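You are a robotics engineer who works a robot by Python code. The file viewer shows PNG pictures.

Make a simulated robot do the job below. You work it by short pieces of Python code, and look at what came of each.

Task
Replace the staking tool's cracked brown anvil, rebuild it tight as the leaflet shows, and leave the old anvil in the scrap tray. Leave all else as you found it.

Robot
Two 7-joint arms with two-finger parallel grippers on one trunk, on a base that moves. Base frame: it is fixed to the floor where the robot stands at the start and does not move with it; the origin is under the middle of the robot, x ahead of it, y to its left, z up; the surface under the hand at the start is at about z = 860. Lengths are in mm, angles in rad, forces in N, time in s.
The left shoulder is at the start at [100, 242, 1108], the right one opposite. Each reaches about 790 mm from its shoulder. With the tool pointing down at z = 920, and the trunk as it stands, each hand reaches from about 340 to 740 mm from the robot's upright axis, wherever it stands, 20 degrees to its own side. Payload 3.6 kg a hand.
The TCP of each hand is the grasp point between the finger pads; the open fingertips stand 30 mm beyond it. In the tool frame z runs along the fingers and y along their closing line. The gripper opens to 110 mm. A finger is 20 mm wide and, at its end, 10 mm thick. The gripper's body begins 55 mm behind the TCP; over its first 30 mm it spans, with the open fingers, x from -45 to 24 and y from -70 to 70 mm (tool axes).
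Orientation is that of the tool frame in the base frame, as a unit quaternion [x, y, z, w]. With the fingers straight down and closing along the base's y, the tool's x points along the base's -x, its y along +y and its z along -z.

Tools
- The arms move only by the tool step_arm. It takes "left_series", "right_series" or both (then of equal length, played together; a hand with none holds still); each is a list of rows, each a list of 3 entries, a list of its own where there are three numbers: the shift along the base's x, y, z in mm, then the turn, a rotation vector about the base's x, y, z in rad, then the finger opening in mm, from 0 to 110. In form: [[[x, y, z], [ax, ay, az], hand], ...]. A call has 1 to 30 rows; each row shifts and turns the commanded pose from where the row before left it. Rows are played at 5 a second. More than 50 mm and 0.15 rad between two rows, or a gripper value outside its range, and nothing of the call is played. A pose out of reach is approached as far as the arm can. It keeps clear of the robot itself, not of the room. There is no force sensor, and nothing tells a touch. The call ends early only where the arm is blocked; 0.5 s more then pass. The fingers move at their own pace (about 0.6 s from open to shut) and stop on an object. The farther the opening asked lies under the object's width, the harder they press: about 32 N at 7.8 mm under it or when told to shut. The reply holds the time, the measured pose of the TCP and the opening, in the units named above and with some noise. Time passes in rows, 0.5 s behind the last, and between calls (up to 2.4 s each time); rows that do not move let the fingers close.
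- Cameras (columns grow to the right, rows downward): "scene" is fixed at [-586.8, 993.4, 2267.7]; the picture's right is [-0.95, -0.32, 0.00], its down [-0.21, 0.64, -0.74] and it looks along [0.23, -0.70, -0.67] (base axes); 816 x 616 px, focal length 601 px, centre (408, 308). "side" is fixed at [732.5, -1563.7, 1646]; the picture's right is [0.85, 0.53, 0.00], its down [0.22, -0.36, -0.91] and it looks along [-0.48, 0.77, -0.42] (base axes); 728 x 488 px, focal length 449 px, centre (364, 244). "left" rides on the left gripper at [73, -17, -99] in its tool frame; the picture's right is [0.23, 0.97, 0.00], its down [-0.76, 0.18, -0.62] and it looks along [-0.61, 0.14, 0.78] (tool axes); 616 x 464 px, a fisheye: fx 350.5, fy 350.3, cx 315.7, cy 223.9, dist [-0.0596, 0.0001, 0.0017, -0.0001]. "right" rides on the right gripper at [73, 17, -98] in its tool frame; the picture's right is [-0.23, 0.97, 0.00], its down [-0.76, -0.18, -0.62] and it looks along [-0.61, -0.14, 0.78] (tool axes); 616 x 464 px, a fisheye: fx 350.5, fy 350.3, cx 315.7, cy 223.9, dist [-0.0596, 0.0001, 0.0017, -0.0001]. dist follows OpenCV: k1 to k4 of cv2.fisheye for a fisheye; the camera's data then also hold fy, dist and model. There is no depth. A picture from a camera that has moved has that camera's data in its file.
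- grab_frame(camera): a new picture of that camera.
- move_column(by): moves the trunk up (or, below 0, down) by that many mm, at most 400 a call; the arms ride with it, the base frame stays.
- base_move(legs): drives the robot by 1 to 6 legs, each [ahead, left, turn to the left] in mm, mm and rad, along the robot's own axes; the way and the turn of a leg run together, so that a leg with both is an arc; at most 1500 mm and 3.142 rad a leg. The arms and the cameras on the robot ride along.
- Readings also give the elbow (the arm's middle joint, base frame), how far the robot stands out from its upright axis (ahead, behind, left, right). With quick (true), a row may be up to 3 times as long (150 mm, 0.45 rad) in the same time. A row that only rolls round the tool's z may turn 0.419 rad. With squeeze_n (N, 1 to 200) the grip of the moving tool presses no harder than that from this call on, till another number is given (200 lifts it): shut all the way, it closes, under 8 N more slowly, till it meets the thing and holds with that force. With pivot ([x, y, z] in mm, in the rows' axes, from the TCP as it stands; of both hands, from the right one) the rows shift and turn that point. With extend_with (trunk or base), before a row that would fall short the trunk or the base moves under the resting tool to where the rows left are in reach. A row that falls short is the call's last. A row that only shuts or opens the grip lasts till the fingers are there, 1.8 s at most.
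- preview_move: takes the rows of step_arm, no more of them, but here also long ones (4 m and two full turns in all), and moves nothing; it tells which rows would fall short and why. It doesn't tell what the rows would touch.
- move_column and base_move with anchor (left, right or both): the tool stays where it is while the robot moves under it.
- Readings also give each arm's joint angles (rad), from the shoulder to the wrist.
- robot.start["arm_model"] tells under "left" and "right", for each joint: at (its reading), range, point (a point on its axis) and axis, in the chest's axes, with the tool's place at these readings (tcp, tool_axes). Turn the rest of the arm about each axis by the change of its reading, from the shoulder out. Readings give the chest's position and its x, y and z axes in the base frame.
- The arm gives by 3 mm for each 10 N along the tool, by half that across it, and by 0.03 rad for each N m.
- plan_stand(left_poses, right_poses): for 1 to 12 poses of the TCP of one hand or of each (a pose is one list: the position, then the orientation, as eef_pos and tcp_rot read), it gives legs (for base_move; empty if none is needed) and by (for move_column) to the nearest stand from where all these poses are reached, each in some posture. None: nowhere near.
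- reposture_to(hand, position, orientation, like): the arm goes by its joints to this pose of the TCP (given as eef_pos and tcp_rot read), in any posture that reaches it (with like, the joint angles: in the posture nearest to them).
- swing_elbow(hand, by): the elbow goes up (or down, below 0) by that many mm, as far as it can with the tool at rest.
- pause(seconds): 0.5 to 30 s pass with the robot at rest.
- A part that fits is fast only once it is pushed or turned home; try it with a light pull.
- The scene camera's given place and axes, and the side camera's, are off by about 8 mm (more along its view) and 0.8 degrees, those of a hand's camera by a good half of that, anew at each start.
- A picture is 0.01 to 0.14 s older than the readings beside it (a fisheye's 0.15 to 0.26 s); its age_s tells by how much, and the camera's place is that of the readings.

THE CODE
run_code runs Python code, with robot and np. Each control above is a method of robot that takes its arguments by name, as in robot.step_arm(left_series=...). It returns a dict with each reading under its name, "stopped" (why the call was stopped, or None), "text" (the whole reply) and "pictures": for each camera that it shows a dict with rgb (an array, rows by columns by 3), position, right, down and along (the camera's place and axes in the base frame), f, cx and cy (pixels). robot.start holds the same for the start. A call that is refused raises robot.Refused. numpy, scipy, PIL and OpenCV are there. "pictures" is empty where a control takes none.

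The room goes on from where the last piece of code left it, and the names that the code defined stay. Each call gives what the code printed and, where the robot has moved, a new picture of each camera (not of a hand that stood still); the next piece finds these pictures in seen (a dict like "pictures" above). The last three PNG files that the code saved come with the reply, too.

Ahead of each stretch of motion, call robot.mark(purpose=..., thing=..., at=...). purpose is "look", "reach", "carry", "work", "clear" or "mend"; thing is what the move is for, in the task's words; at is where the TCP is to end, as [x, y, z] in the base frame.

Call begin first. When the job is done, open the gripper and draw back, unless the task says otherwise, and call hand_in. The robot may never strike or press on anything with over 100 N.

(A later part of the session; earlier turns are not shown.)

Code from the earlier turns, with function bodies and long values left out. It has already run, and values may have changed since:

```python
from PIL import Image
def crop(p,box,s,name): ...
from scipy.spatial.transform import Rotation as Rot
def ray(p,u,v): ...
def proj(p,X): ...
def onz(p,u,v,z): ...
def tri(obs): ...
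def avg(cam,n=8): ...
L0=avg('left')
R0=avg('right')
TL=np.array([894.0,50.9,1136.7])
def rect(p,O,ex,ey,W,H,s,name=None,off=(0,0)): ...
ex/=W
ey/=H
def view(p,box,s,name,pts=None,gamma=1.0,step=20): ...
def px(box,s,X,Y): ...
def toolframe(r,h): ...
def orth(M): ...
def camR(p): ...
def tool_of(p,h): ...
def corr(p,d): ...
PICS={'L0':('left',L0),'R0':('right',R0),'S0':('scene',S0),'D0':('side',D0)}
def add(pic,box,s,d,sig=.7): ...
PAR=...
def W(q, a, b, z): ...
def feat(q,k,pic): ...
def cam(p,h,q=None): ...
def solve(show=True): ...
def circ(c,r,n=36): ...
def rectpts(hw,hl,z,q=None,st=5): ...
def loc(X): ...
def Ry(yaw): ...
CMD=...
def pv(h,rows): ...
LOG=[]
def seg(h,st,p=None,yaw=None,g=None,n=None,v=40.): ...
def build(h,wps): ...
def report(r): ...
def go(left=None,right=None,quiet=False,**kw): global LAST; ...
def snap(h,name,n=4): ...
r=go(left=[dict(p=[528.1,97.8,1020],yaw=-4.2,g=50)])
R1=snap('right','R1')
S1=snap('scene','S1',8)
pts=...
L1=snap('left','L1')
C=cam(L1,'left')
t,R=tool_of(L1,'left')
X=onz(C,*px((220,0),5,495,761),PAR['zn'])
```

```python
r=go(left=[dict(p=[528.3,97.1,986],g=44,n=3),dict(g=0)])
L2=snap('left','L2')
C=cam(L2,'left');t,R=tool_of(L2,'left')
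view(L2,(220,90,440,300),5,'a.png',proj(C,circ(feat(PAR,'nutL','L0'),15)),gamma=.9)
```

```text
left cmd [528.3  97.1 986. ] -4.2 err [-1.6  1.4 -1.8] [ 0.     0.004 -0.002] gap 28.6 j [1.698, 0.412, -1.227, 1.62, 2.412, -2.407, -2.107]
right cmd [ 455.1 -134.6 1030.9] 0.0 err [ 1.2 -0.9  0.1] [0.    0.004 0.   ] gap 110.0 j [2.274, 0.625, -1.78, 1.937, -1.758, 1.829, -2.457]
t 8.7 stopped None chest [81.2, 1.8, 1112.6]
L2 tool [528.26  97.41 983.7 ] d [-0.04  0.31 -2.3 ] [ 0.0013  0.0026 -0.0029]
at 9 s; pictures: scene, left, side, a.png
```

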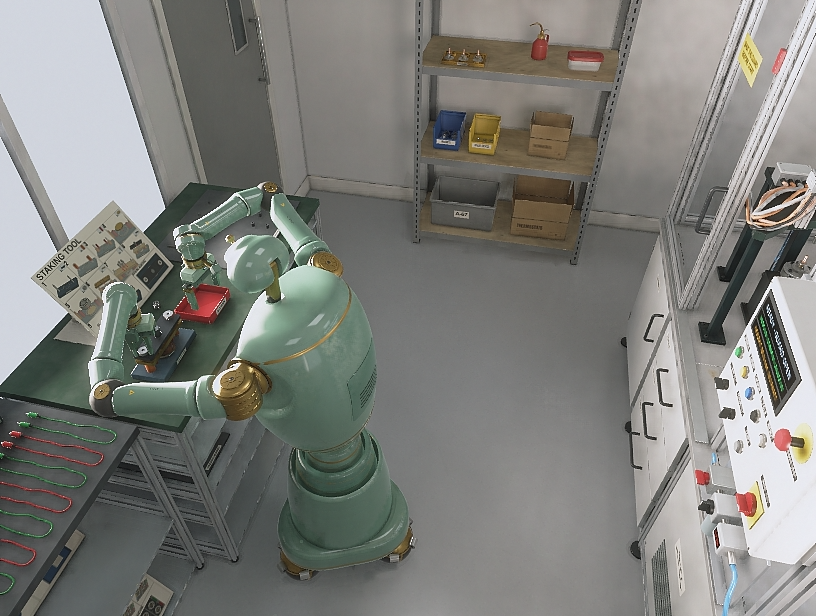

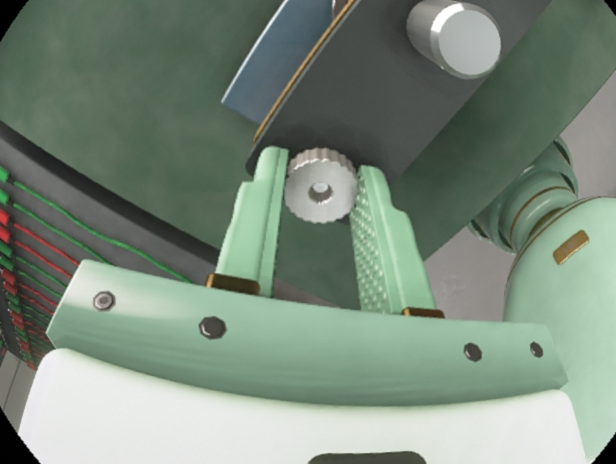

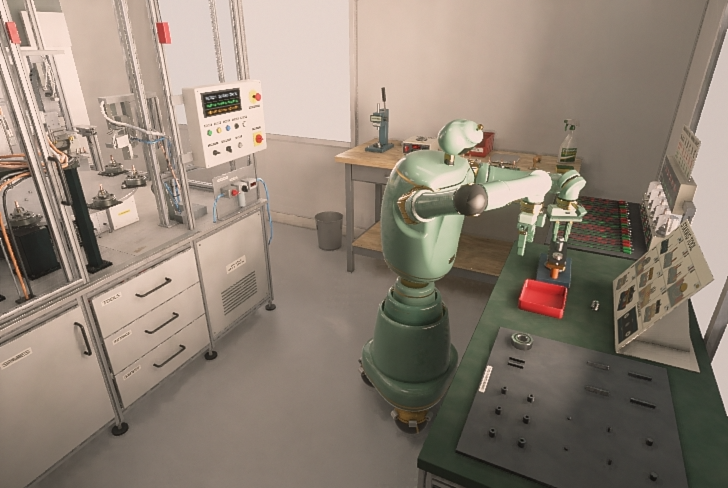

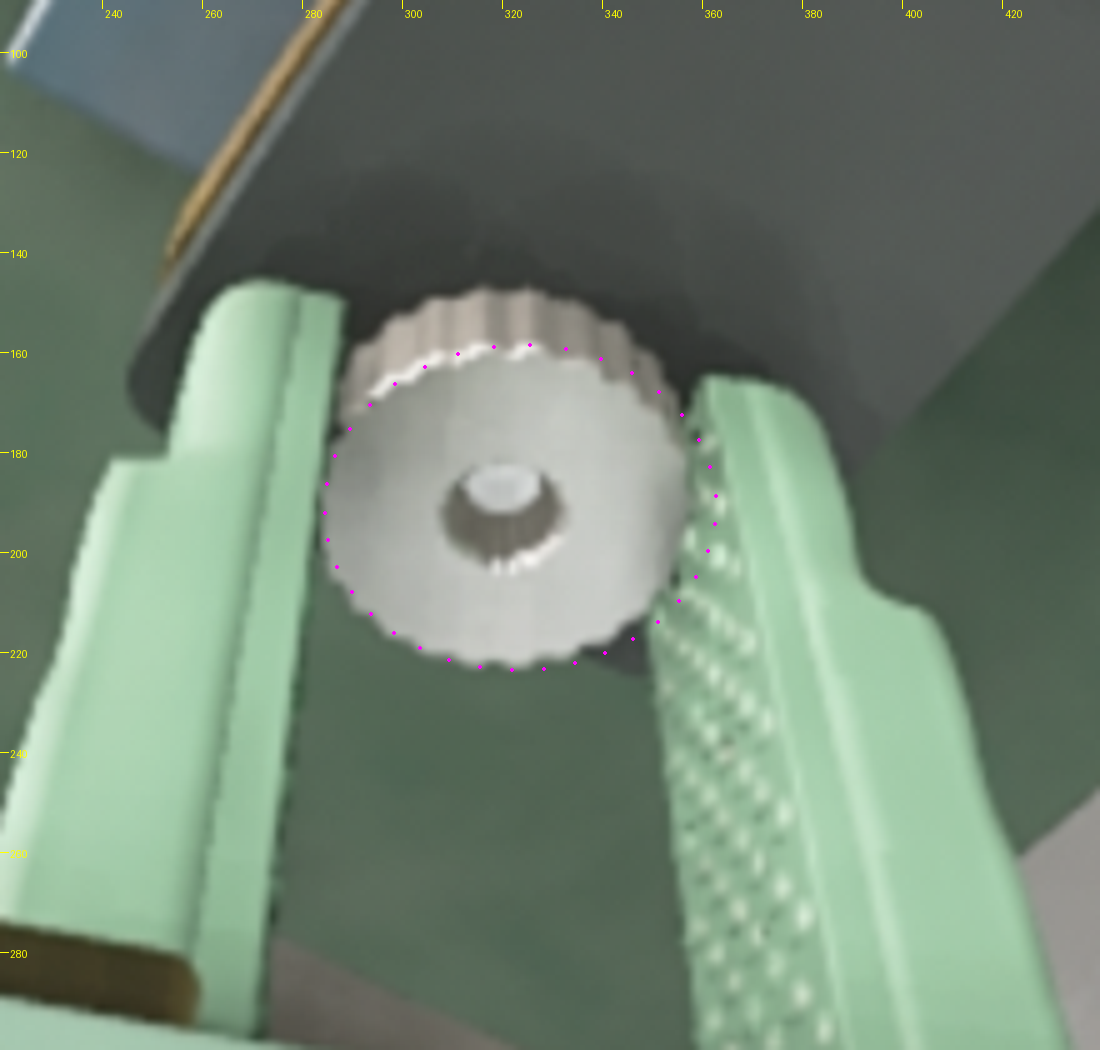

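```python
robot.mark(purpose='work',thing='left thumb nut',at=[528,97,986])
r=go(left=[dict(yaw=-3.4,n=4)])
L3=snap('left','L3');R3=snap('right','R3')
print(np.abs(R3['rgb'][60:240,370:616].astype(int)-R1['rgb'][60:240,370:616]).mean())
view(L3,(220,90,440,300),4,'a.png',gamma=.9)
Image.fromarray(np.hstack([R1['rgb'][50:260,360:616],R3['rgb'][50:260,360:616]])).resize((1536,630),Image.BICUBIC).save('b.png')
```

```text
left cmd [528.3  97.1 986. ] -3.4 err [-1.9  1.  -1.7] [-0.001  0.004 -0.   ] gap 28.6 j [1.831, 0.443, -1.407, 1.621, 2.377, -2.175, -1.452]
right cmd [ 455.1 -134.6 1030.9] 0.0 err [ 1.1 -1.   0. ] [0.    0.004 0.   ] gap 110.0 j [2.274, 0.625, -1.78, 1.937, -1.758, 1.829, -2.457]
t 9.9 stopped None chest [81.2, 1.8, 1112.6]
L3 tool [529.35  96.8  986.59] d [ 1.05 -0.3   0.59] [-0.0018  0.0039  0.001 ]
R3 tool [ 455.34 -135.   1030.8 ] d [ 0.24 -0.4  -0.1 ] [-0.0011  0.0017  0.0001]
2.9913956639566397
at 10 s; pictures: scene, left, side, a.png, b.png
```

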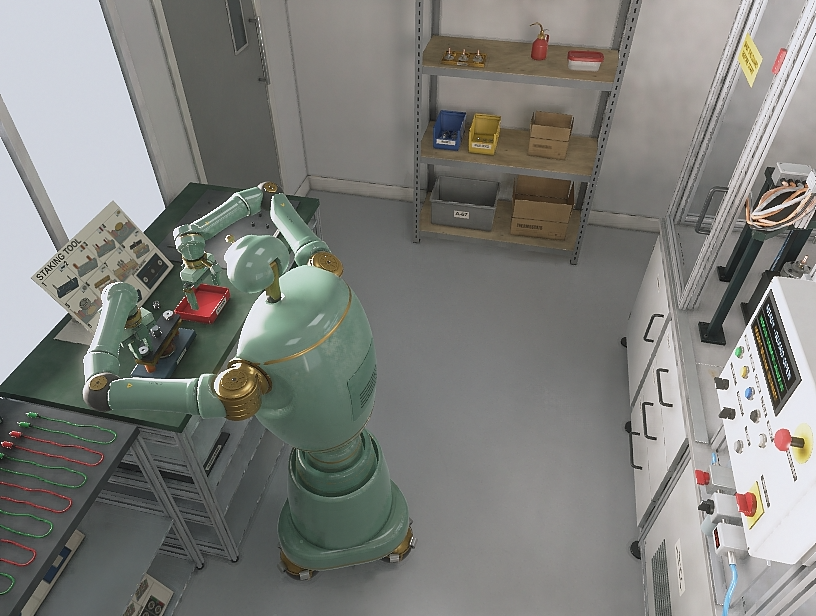

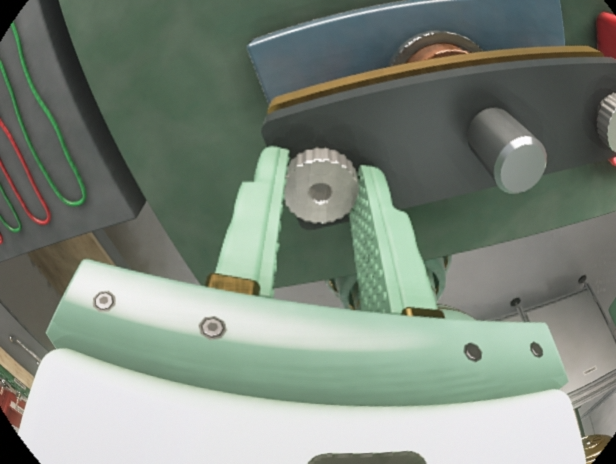

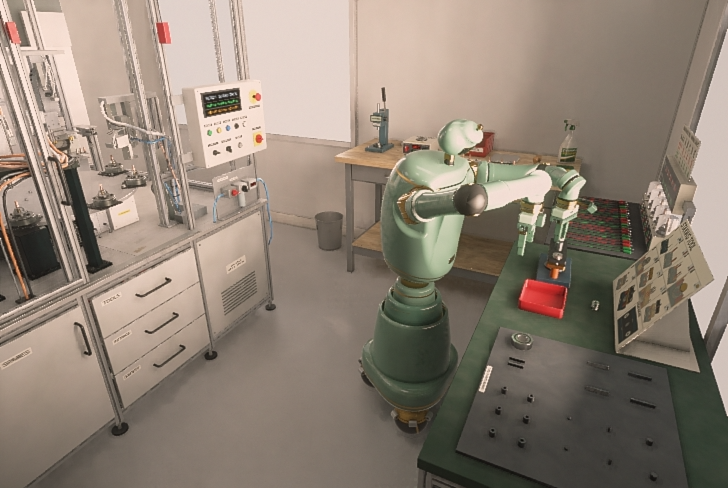

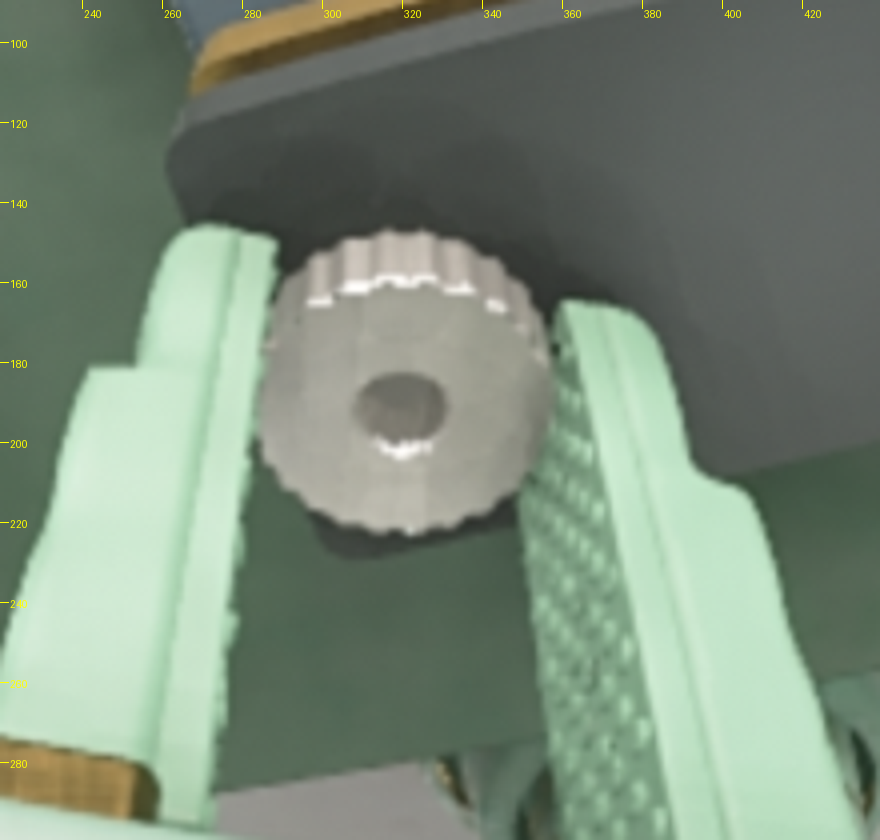

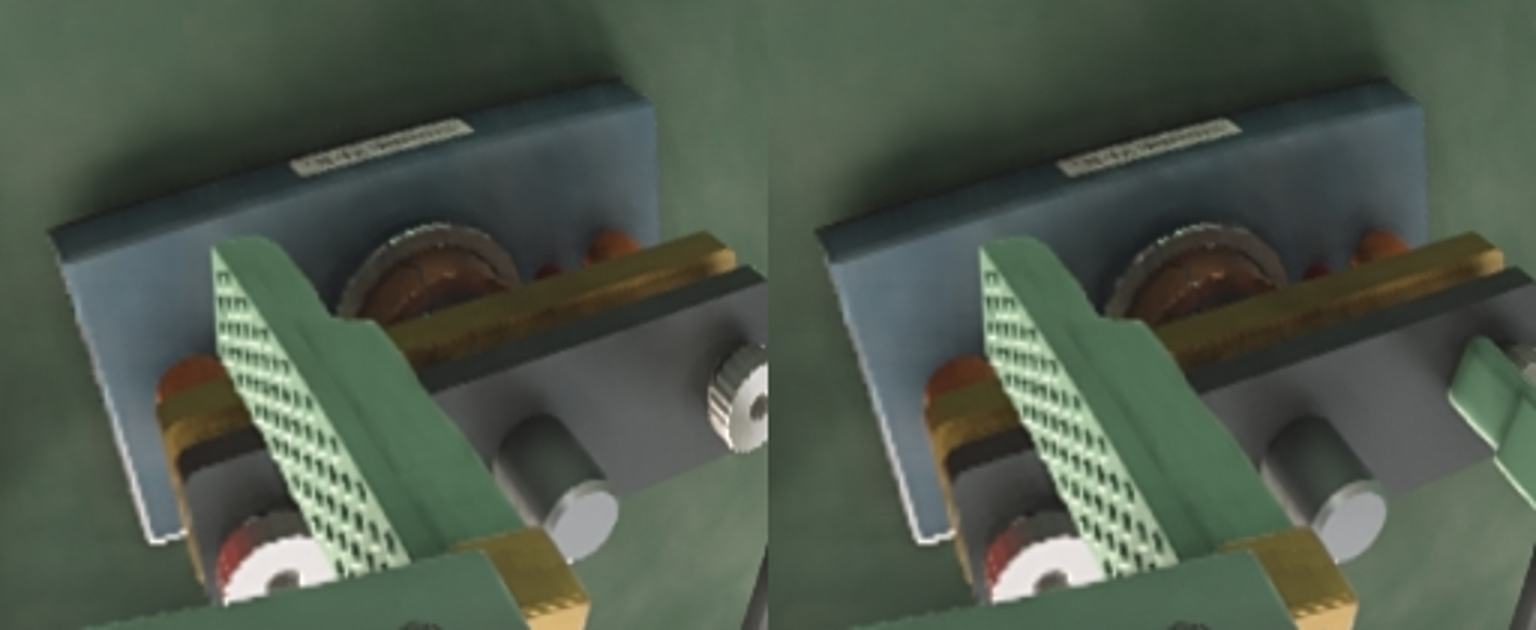

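```python
PICS['L2'][1]['eef']=toolframe(LOG[1],'left');PICS['L3'][1]['eef']=toolframe(LOG[2],'left');PICS['L1'][1]['eef']=toolframe(LOG[0],'left')
L0['eef']=toolframe(robot.start,'left');R0['eef']=toolframe(robot.start,'right')
_snap=snap
def snap(h,name,n=4):
    p=_snap(h,name,n)
    if h in CMD: p['eef']=toolframe(LAST,h);p['cmd']=(CMD[h]['p'].copy(),Ry(CMD[h]['yaw']))
    return p
r=go(left=[dict(yaw=1.1)])
L4=snap('left','L4');R4=snap('right','R4')
view(L4,(220,90,440,300),4,'a.png',gamma=.9)
Image.fromarray(np.hstack([R1['rgb'][130:230,536:616],R4['rgb'][130:230,536:616]])).resize((1280,800),Image.BICUBIC).save('b.png')
```

```text
left cmd [528.3  97.1 986. ] 1.1 err [-0.2  0.3  0. ] [-0.001 -0.003  0.001] gap 28.6 j [2.377, 0.333, -2.161, 1.623, 2.546, -1.445, 2.539]
right cmd [ 455.1 -134.6 1030.9] 0.0 err [ 1.2 -1.1  0. ] [0.    0.004 0.   ] gap 110.0 j [2.278, 0.625, -1.778, 1.937, -1.756, 1.831, -2.457]
t 12.4 stopped None chest [81.8, -0.2, 1112.1]
L4 tool [528.41  97.31 986.29] d [0.11 0.21 0.29] [ 0.0019 -0.003   0.0018]
R4 tool [ 455.45 -135.09 1030.8 ] d [ 0.35 -0.49 -0.1 ] [-0.0011  0.0016  0.0002]
at 12 s; pictures: scene, left, side, a.png, b.png
```

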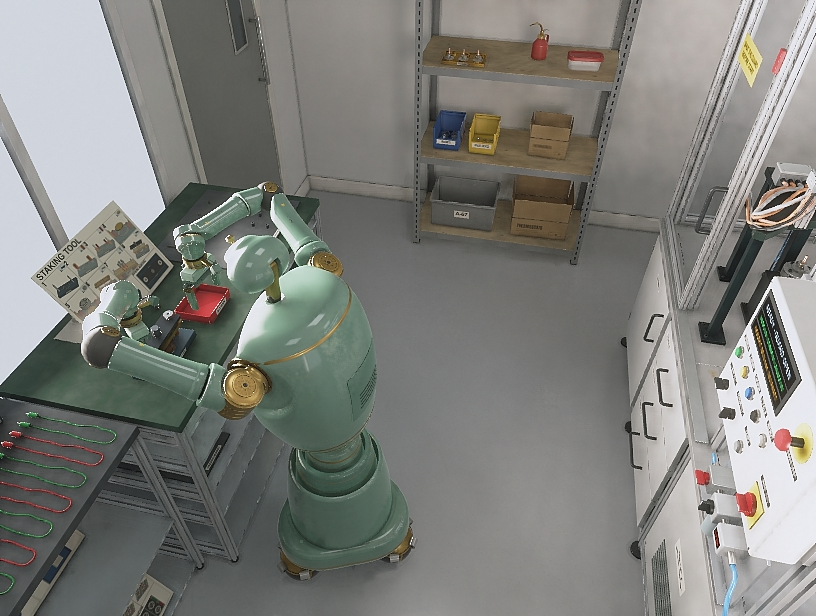

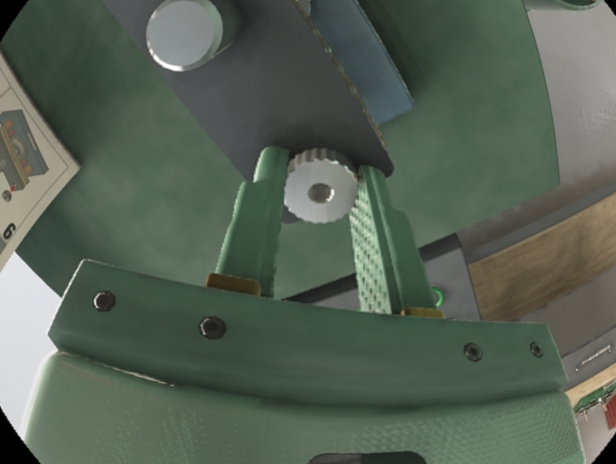

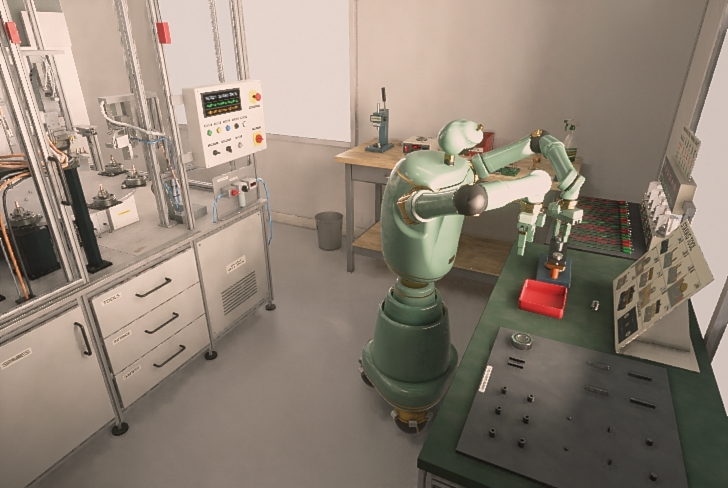

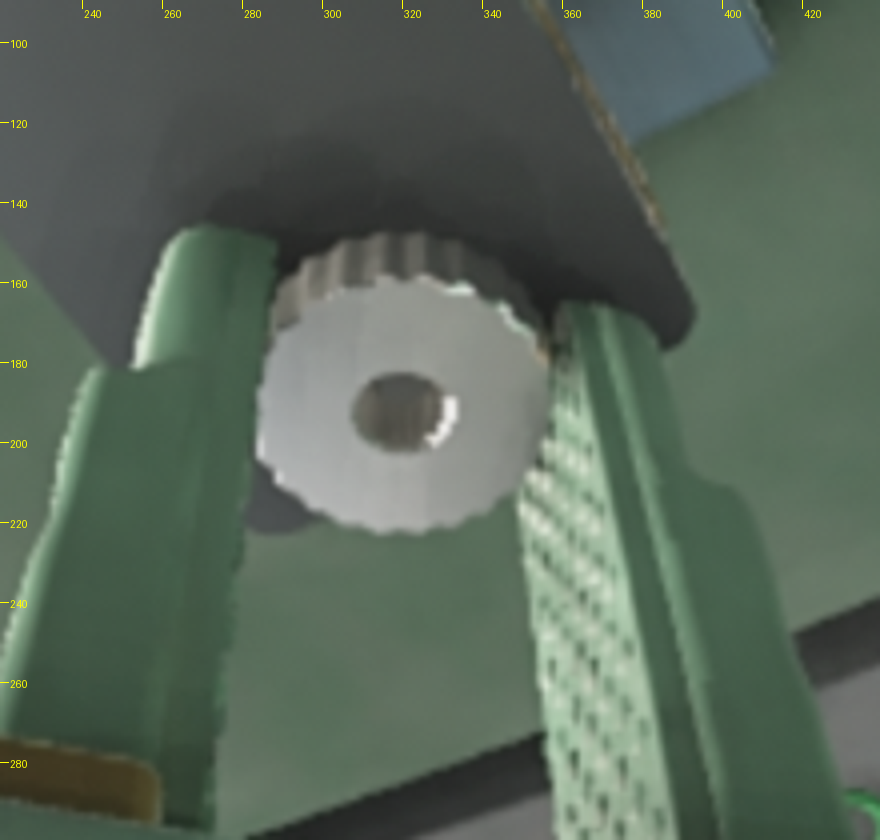

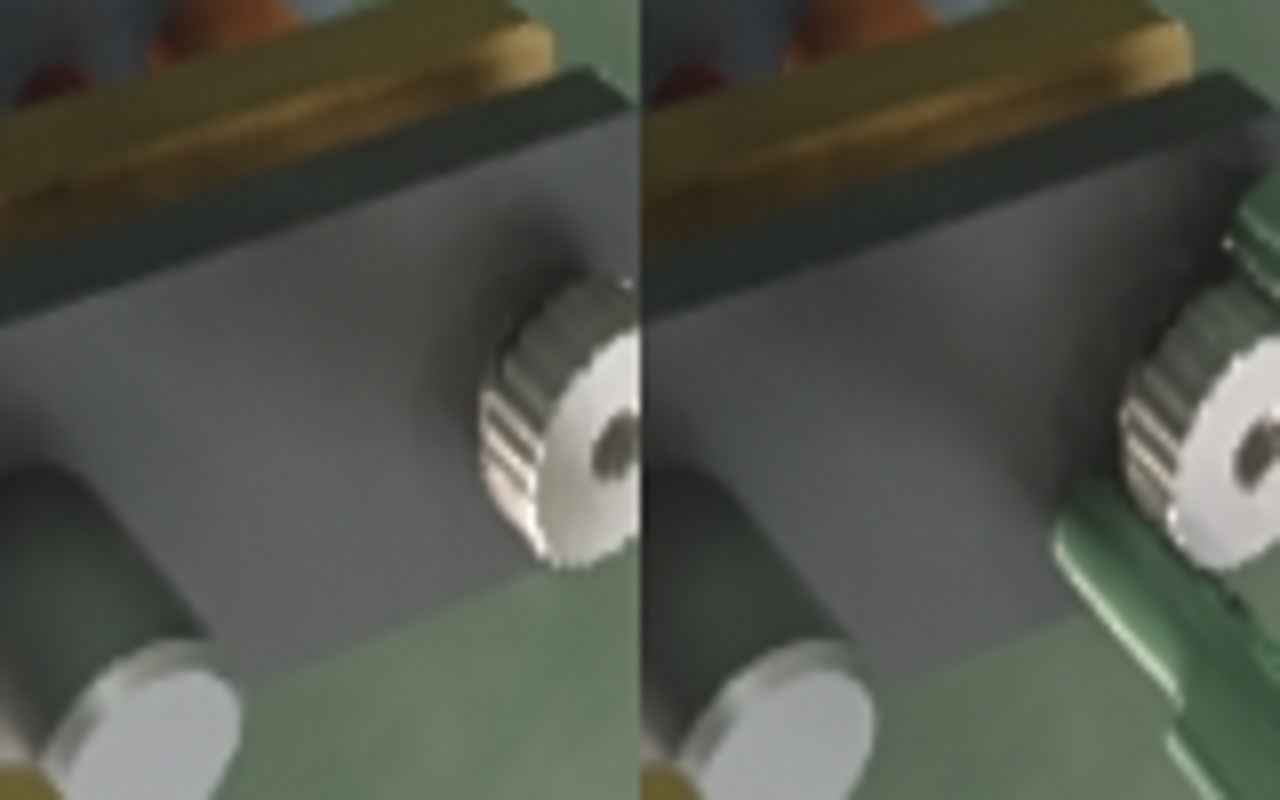

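```python
r=go(left=[dict(p=CMD['left']['p']+[0,0,3],n=2)])
L5=snap('left','L5');R5=snap('right','R5')
Image.fromarray(np.hstack([R4['rgb'][130:230,536:616],R5['rgb'][130:230,536:616]])).resize((1280,800),Image.BICUBIC).save('b.png')
```

```text
left cmd [528.3  97.1 989. ] 1.1 err [-0.2  0.3 -3. ] [-0.001 -0.003  0.003] gap 28.6 j [2.379, 0.333, -2.161, 1.625, 2.548, -1.447, 2.541]
right cmd [ 455.1 -134.6 1030.9] 0.0 err [ 1.2 -0.2 -1.3] [0.    0.004 0.   ] gap 110.0 j [2.278, 0.625, -1.778, 1.937, -1.756, 1.831, -2.459]
t 13.0 stopped None chest [81.3, 0.4, 1110.3]
L5 tool [528.37  97.26 986.3 ] d [ 0.07  0.16 -2.7 ] [ 0.0023 -0.002   0.0025]
R5 tool [ 455.04 -135.08 1031.32] d [-0.06 -0.48  0.42] [-0.0013  0.0028  0.0006]
at 13 s; pictures: scene, side, b.png
```

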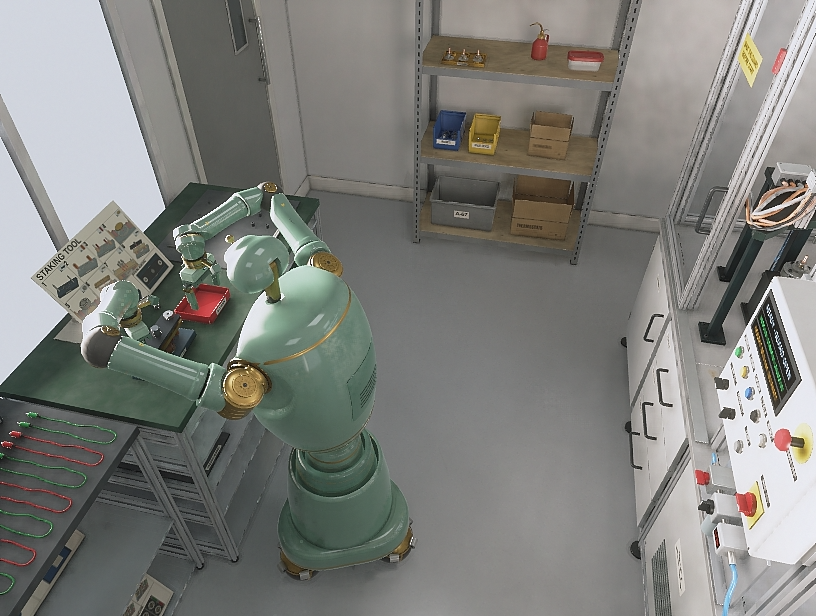

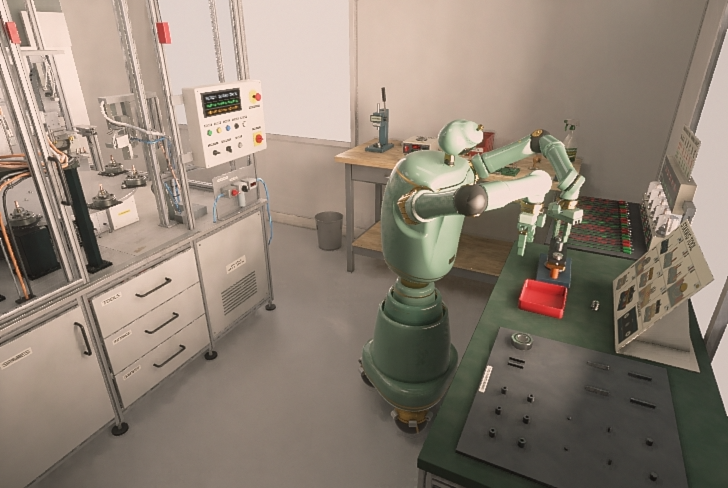

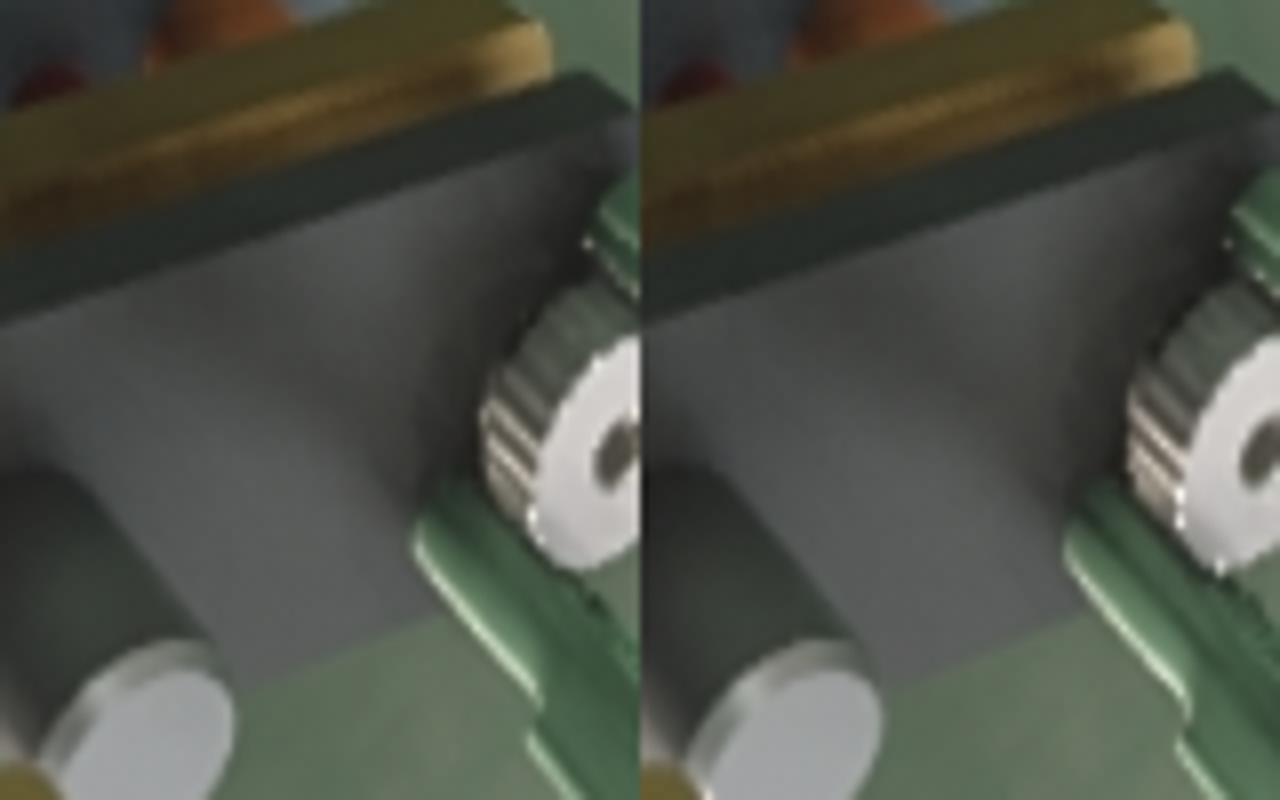

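```python
def stroke(h,ya,yb,z,gopen=42,pull=3.):
    p=CMD[h]['p'].copy();p[2]=z;y=CMD[h]['yaw'];sg=np.sign(ya-y)
    go(**{h:[dict(g=gopen),dict(p=p,yaw=y+sg*.14),dict(yaw=ya)]},quiet=True)
    r1=go(**{h:[dict(g=0),dict(yaw=yb)]},quiet=True);z1=r1[h+'_eef_pos'][2]
    if pull:
        r2=go(**{h:[dict(p=p+[0,0,pull])]});z2=r2[h+'_eef_pos'][2]
        print('z before/after pull',z1,z2);return z2-z1
    report(r1)
stroke('left',-4.4,1.2,987.3)
L6=snap('left','L6');R6=snap('right','R6')
Image.fromarray(np.hstack([R5['rgb'][130:230,536:616],R6['rgb'][130:230,536:616]])).resize((1280,800),Image.BICUBIC).save('b.png')
```

```text
left cmd [528.3  97.1 990.3] 1.2 err [ 0.2  1.1 -1.7] [0.    0.    0.003] gap 29.0 j [2.372, 0.333, -2.152, 1.62, 2.548, -1.459, 2.648]
right cmd [ 455.1 -134.6 1030.9] 0.0 err [-0.4 -1.  -0.2] [0.    0.004 0.   ] gap 110.0 j [2.274, 0.625, -1.78, 1.937, -1.758, 1.829, -2.457]
t 20.9 stopped None chest [80.4, -0.4, 1111.9]
z before/after pull 988.6 988.6
L6 tool [527.24  97.28 988.35] d [-1.06  0.18 -1.95] [ 0.0019 -0.0009  0.0015]
R6 tool [ 454.67 -134.99 1031.35] d [-0.43 -0.39  0.45] [-0.0014  0.0025  0.0008]
at 21 s; pictures: scene, left, side, b.png
```

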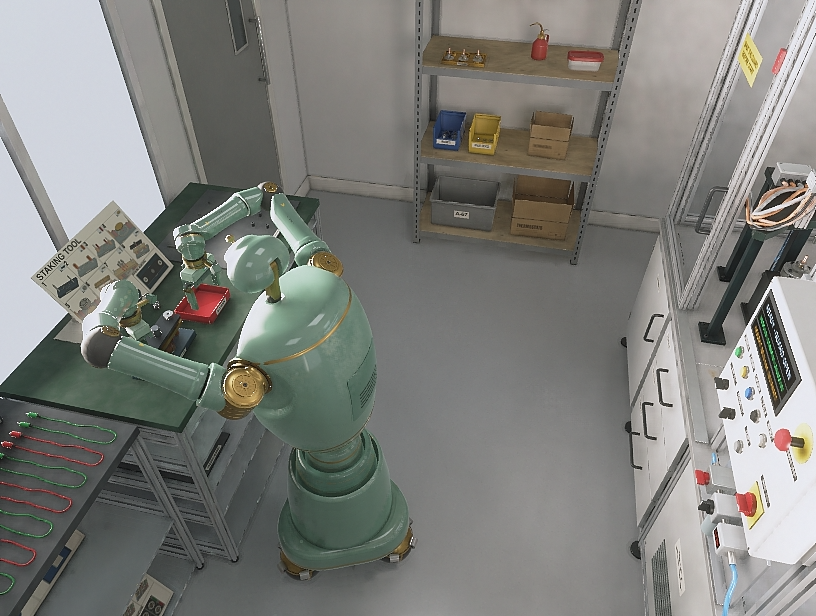

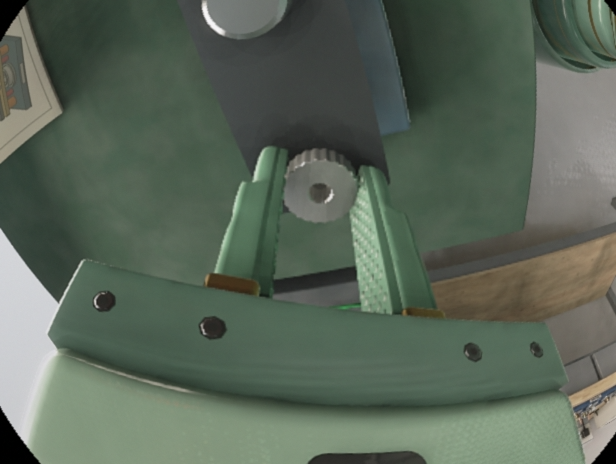

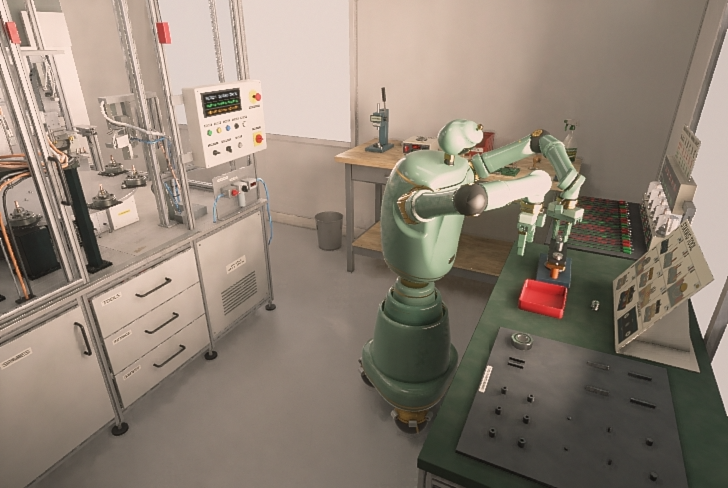

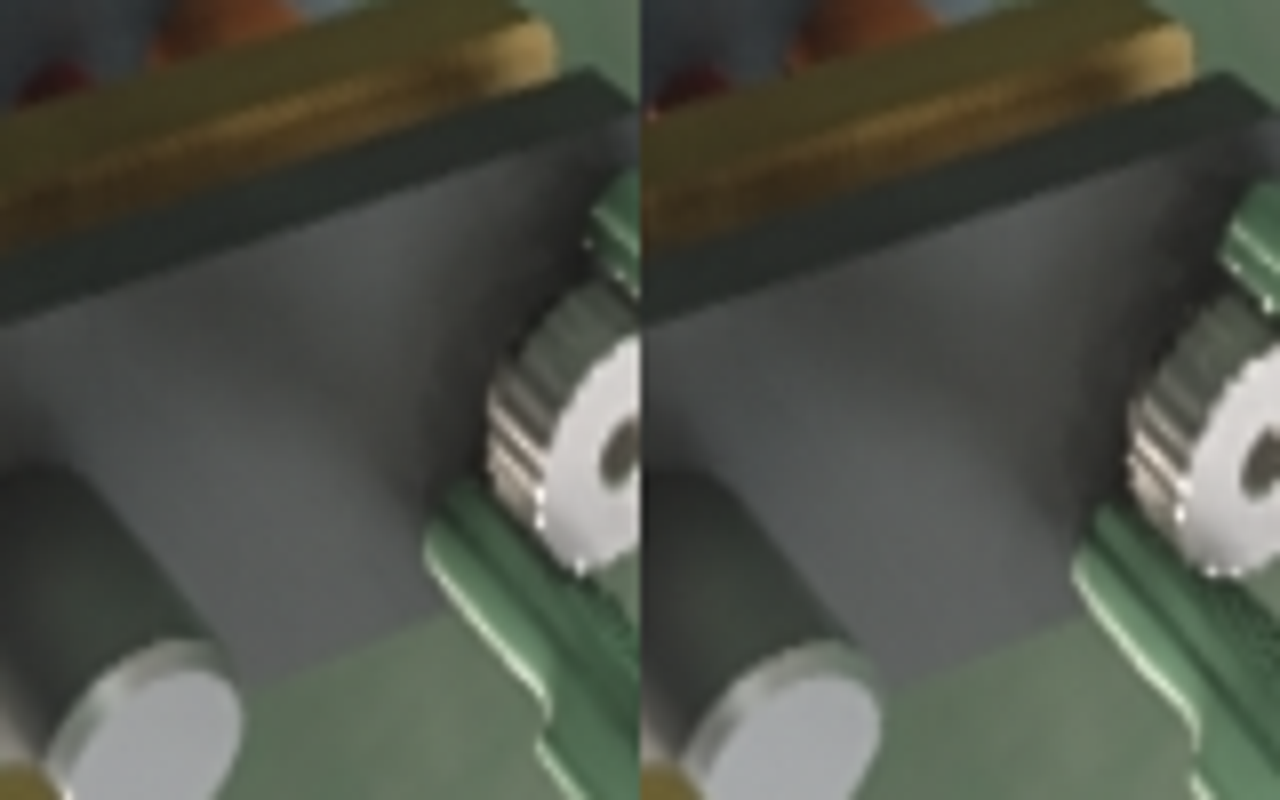

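```python
nL=2
for z in(988.5,989.7,990.9):
    dz=stroke('left',-4.4,1.2,z);nL+=1
    if dz>1.2 or LAST['stopped']: break
print(nL)
L7=snap('left','L7');R7=snap('right','R7')
Image.fromarray(np.hstack([R6['rgb'][130:230,536:616],R7['rgb'][130:230,536:616]])).resize((1280,800),Image.BICUBIC).save('b.png')
```

```text
left cmd [528.3  97.1 991.5] 1.2 err [-0.2 -0.1 -2.8] [ 0.001 -0.004  0.008] gap 28.5 j [2.409, 0.321, -2.19, 1.627, 2.571, -1.424, 2.623]
right cmd [ 455.1 -134.6 1030.9] 0.0 err [ 0.3 -1.2 -0.1] [0.    0.004 0.   ] gap 110.0 j [2.279, 0.625, -1.777, 1.939, -1.756, 1.833, -2.459]
t 29.0 stopped None chest [81.8, -0.8, 1110.8]
z before/after pull 988.7 988.7
left cmd [528.3  97.1 992.7] 1.2 err [-1.   0.9 -2.6] [-0.001 -0.003  0.001] gap 28.6 j [2.389, 0.333, -2.161, 1.621, 2.56, -1.452, 2.639]
right cmd [ 455.1 -134.6 1030.9] 0.0 err [-0.4 -1.   0.5] [0.    0.004 0.   ] gap 110.0 j [2.279, 0.625, -1.778, 1.939, -1.756, 1.833, -2.459]
t 36.9 stopped None chest [81.2, -0.2, 1111.3]
z before/after pull 990.1 990.1
left cmd [528.3  97.1 993.9] 1.2 err [-0.9  1.  -1. ] [ 0.006  0.002 -0.005] gap 29.2 j [2.429, 0.307, -2.206, 1.616, 2.604, -1.429, 2.597]
right cmd [ 455.1 -134.6 1030.9] 0.0 err [-0.7 -1.   0.9] [0.    0.004 0.   ] gap 110.0 j [2.285, 0.627, -1.775, 1.939, -1.752, 1.838, -2.461]
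t 45.2 stopped None chest [81.1, 0.8, 1109.6]
z before/after pull 990.5 992.9
5
L7 tool [526.54  96.05 992.35] d [-1.76 -1.05 -1.55] [ 0.0024  0.0026 -0.0059]
R7 tool [ 455.42 -136.07 1031.1 ] d [ 0.32 -1.47  0.2 ] [-0.0016  0.0018 -0.0002]
at 45 s; pictures: scene, left, side, b.png
```

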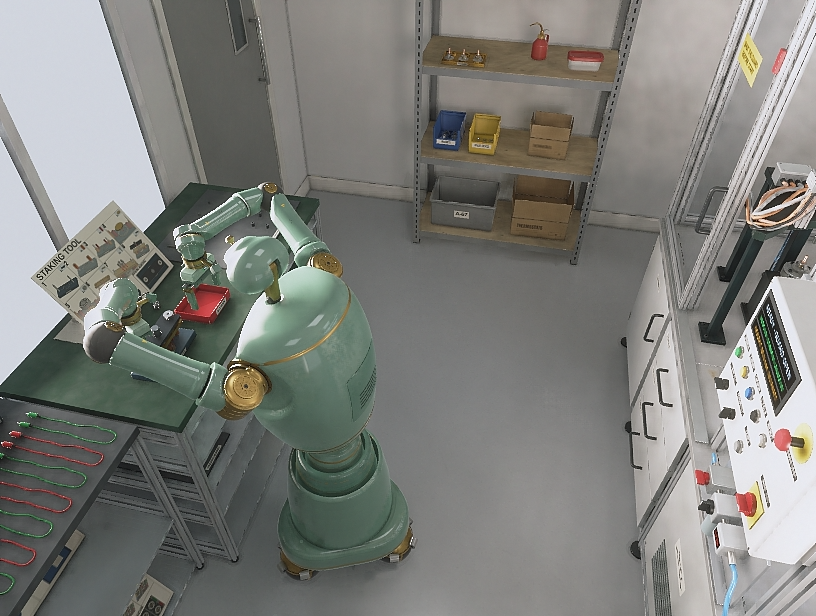

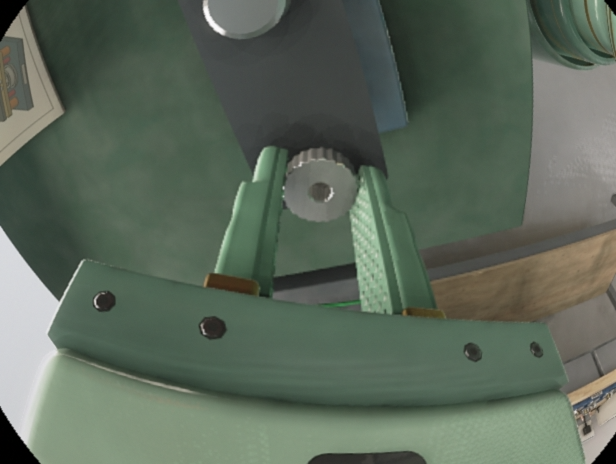

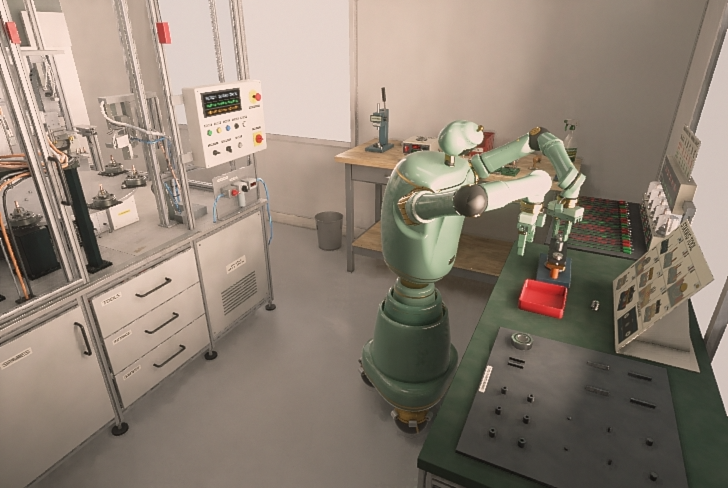

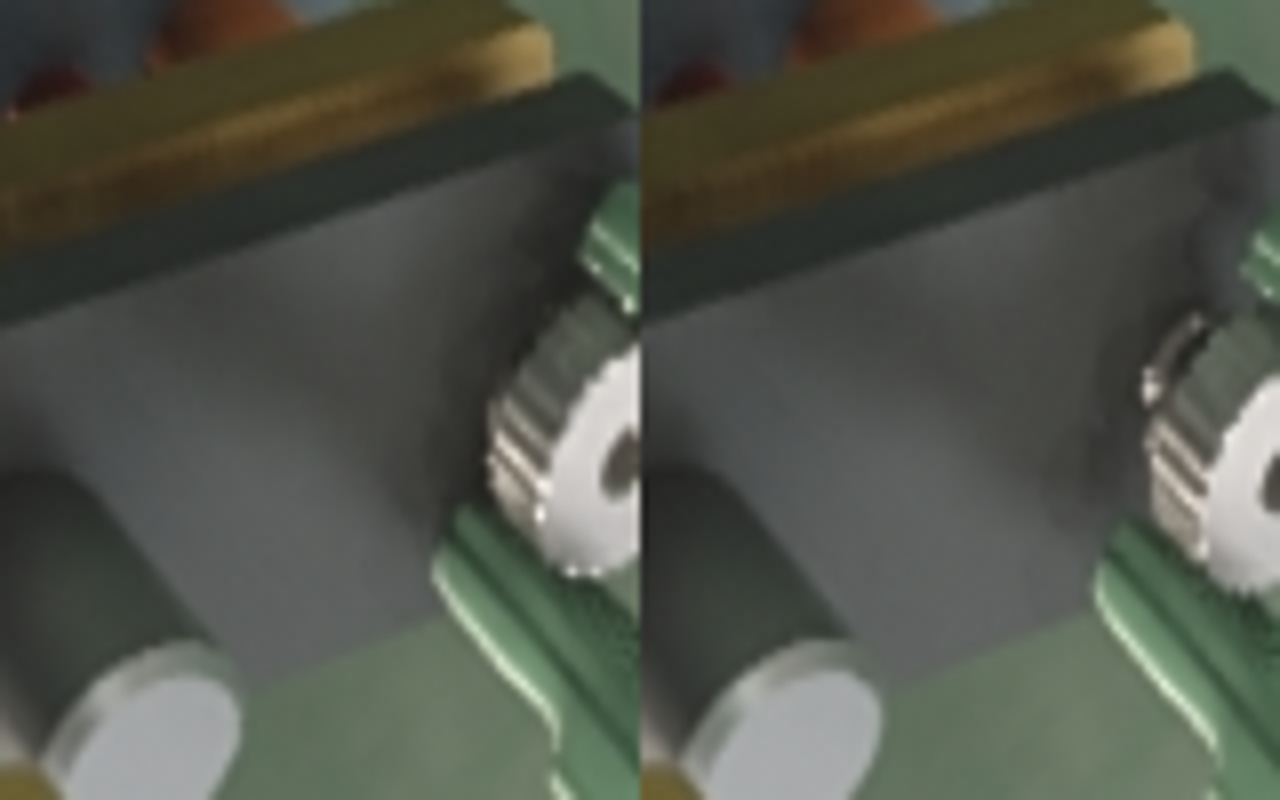

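```python
robot.mark(purpose='carry',thing='left thumb nut',at=[440,185,893])
r=go(left=[dict(p=[528.3,97.1,1015],n=3)])
L8=snap('left','L8');R8=snap('right','R8');D8=snap('side','D8',8)
view(R8,(516,120,616,260),7,'a.png',gamma=.8);view(L8,(220,40,440,260),4,'b.png',gamma=.8);view(D8,(535,200,585,260),14,'c.png',gamma=.8,step=10)
```

```text
left cmd [ 528.3   97.1 1015. ] 1.2 err [-1.   0.6 -1.2] [ 0.005  0.003 -0.005] gap 29.2 j [2.464, 0.309, -2.19, 1.595, 2.66, -1.485, 2.595]
right cmd [ 455.1 -134.6 1030.9] 0.0 err [-0.8 -1.2  0.8] [0.    0.004 0.   ] gap 110.0 j [2.285, 0.627, -1.775, 1.939, -1.752, 1.838, -2.461]
t 46.1 stopped None chest [81.0, 0.6, 1109.6]
L8 tool [ 527.48   96.15 1013.81] d [-0.82 -0.95 -1.19] [ 0.0032  0.0029 -0.0042]
R8 tool [ 455.32 -136.26 1031.1 ] d [ 0.22 -1.66  0.2 ] [-0.0014  0.0018 -0.0003]
at 46 s; pictures: scene, left, side, a.png, b.png, c.png
```

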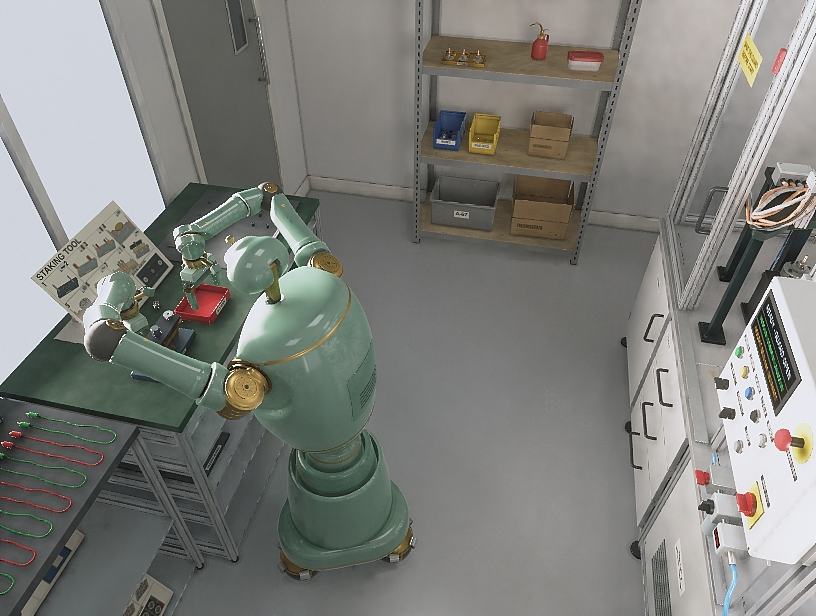

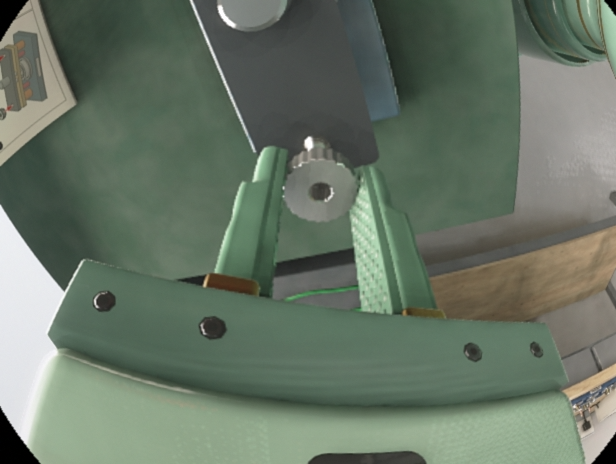

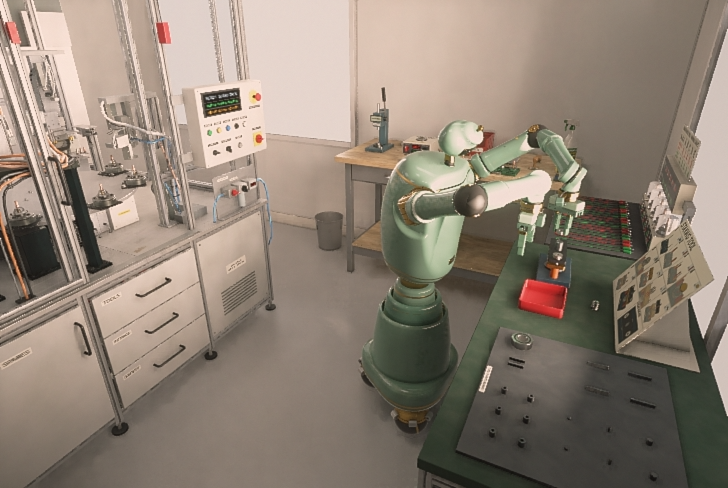

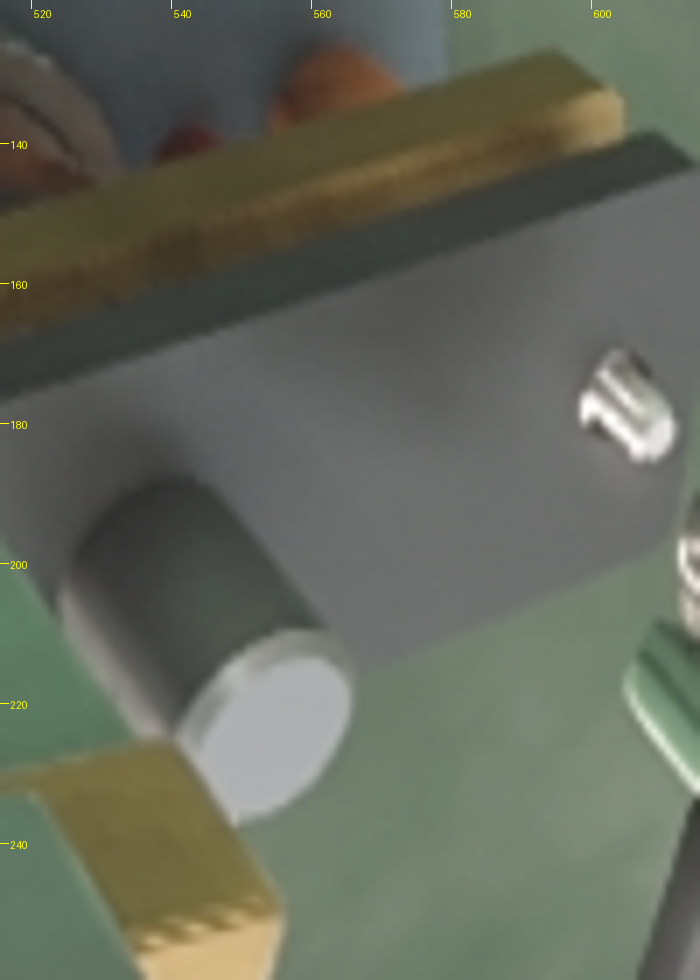

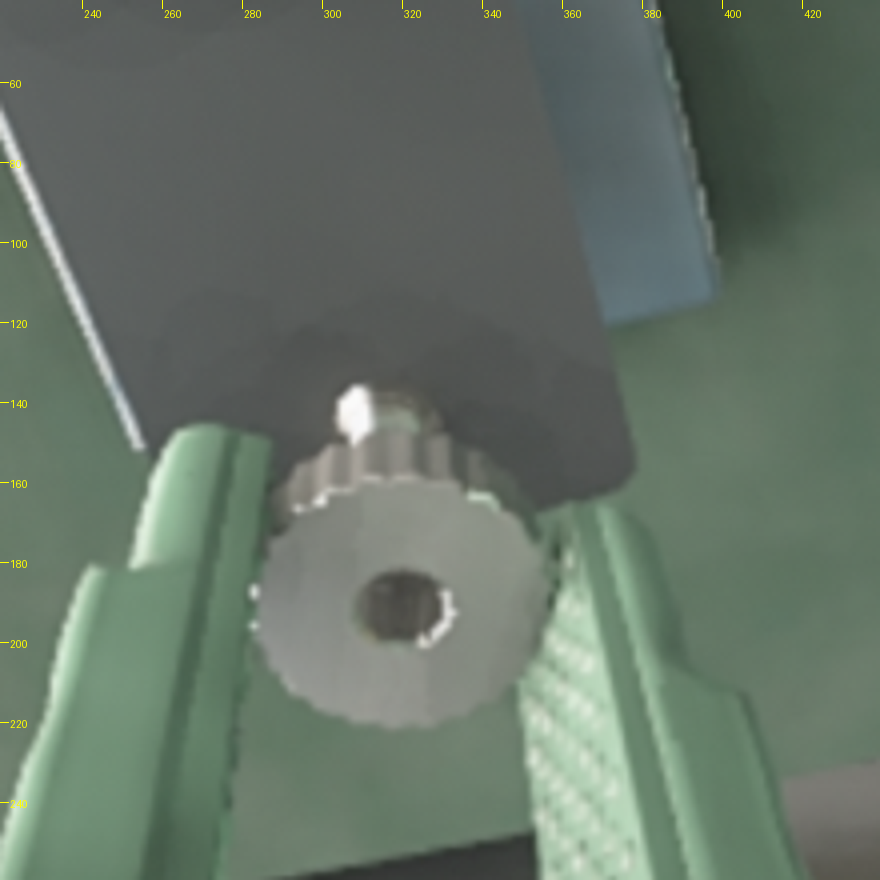

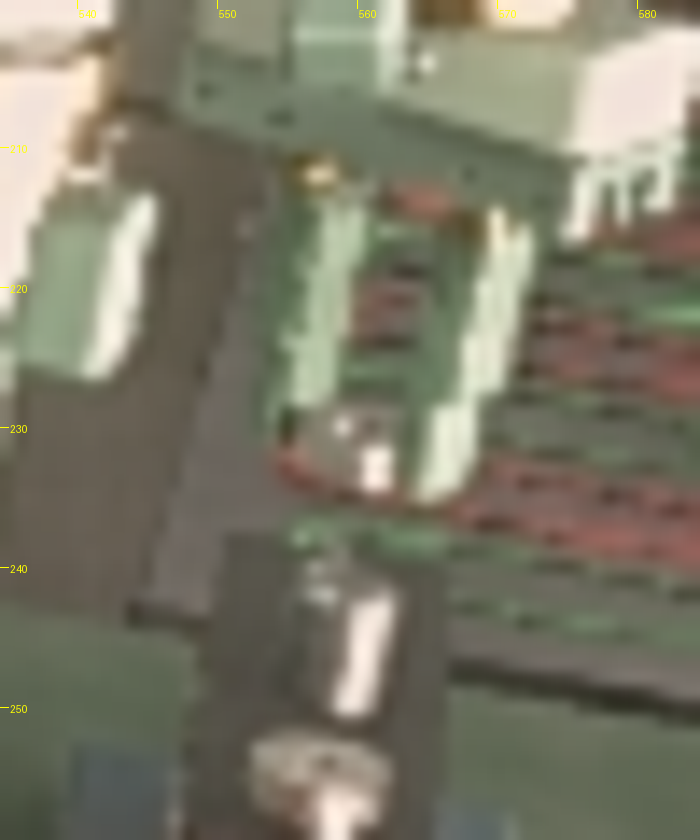

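```python
NL=np.array([440.,190.])
r=go(left=[dict(p=[490,150,1005],n=2),dict(p=[450,183,960],n=2),dict(p=[440,190,915],n=2),dict(p=[440,190,892.5],n=3)])
L9=snap('left','L9')
view(L9,(220,90,440,300),4,'a.png',gamma=.8)
```

```text
left cmd [440.  190.  892.5] 1.2 err [-0.2  0.4  1. ] [ 0.     0.    -0.005] gap 29.2 j [2.4, 0.635, -2.382, 2.129, 2.117, -1.157, 2.738]
right cmd [ 455.1 -134.6 1030.9] 0.0 err [-1.  -1.1  0.9] [0.    0.004 0.   ] gap 110.0 j [2.285, 0.627, -1.775, 1.939, -1.752, 1.836, -2.461]
t 48.4 stopped None chest [80.7, 0.7, 1109.7]
L9 tool [439.98 189.5  892.22] d [-0.02 -0.5  -0.28] [ 0.0028 -0.0015 -0.005 ]
at 48 s; pictures: scene, left, side, a.png
```

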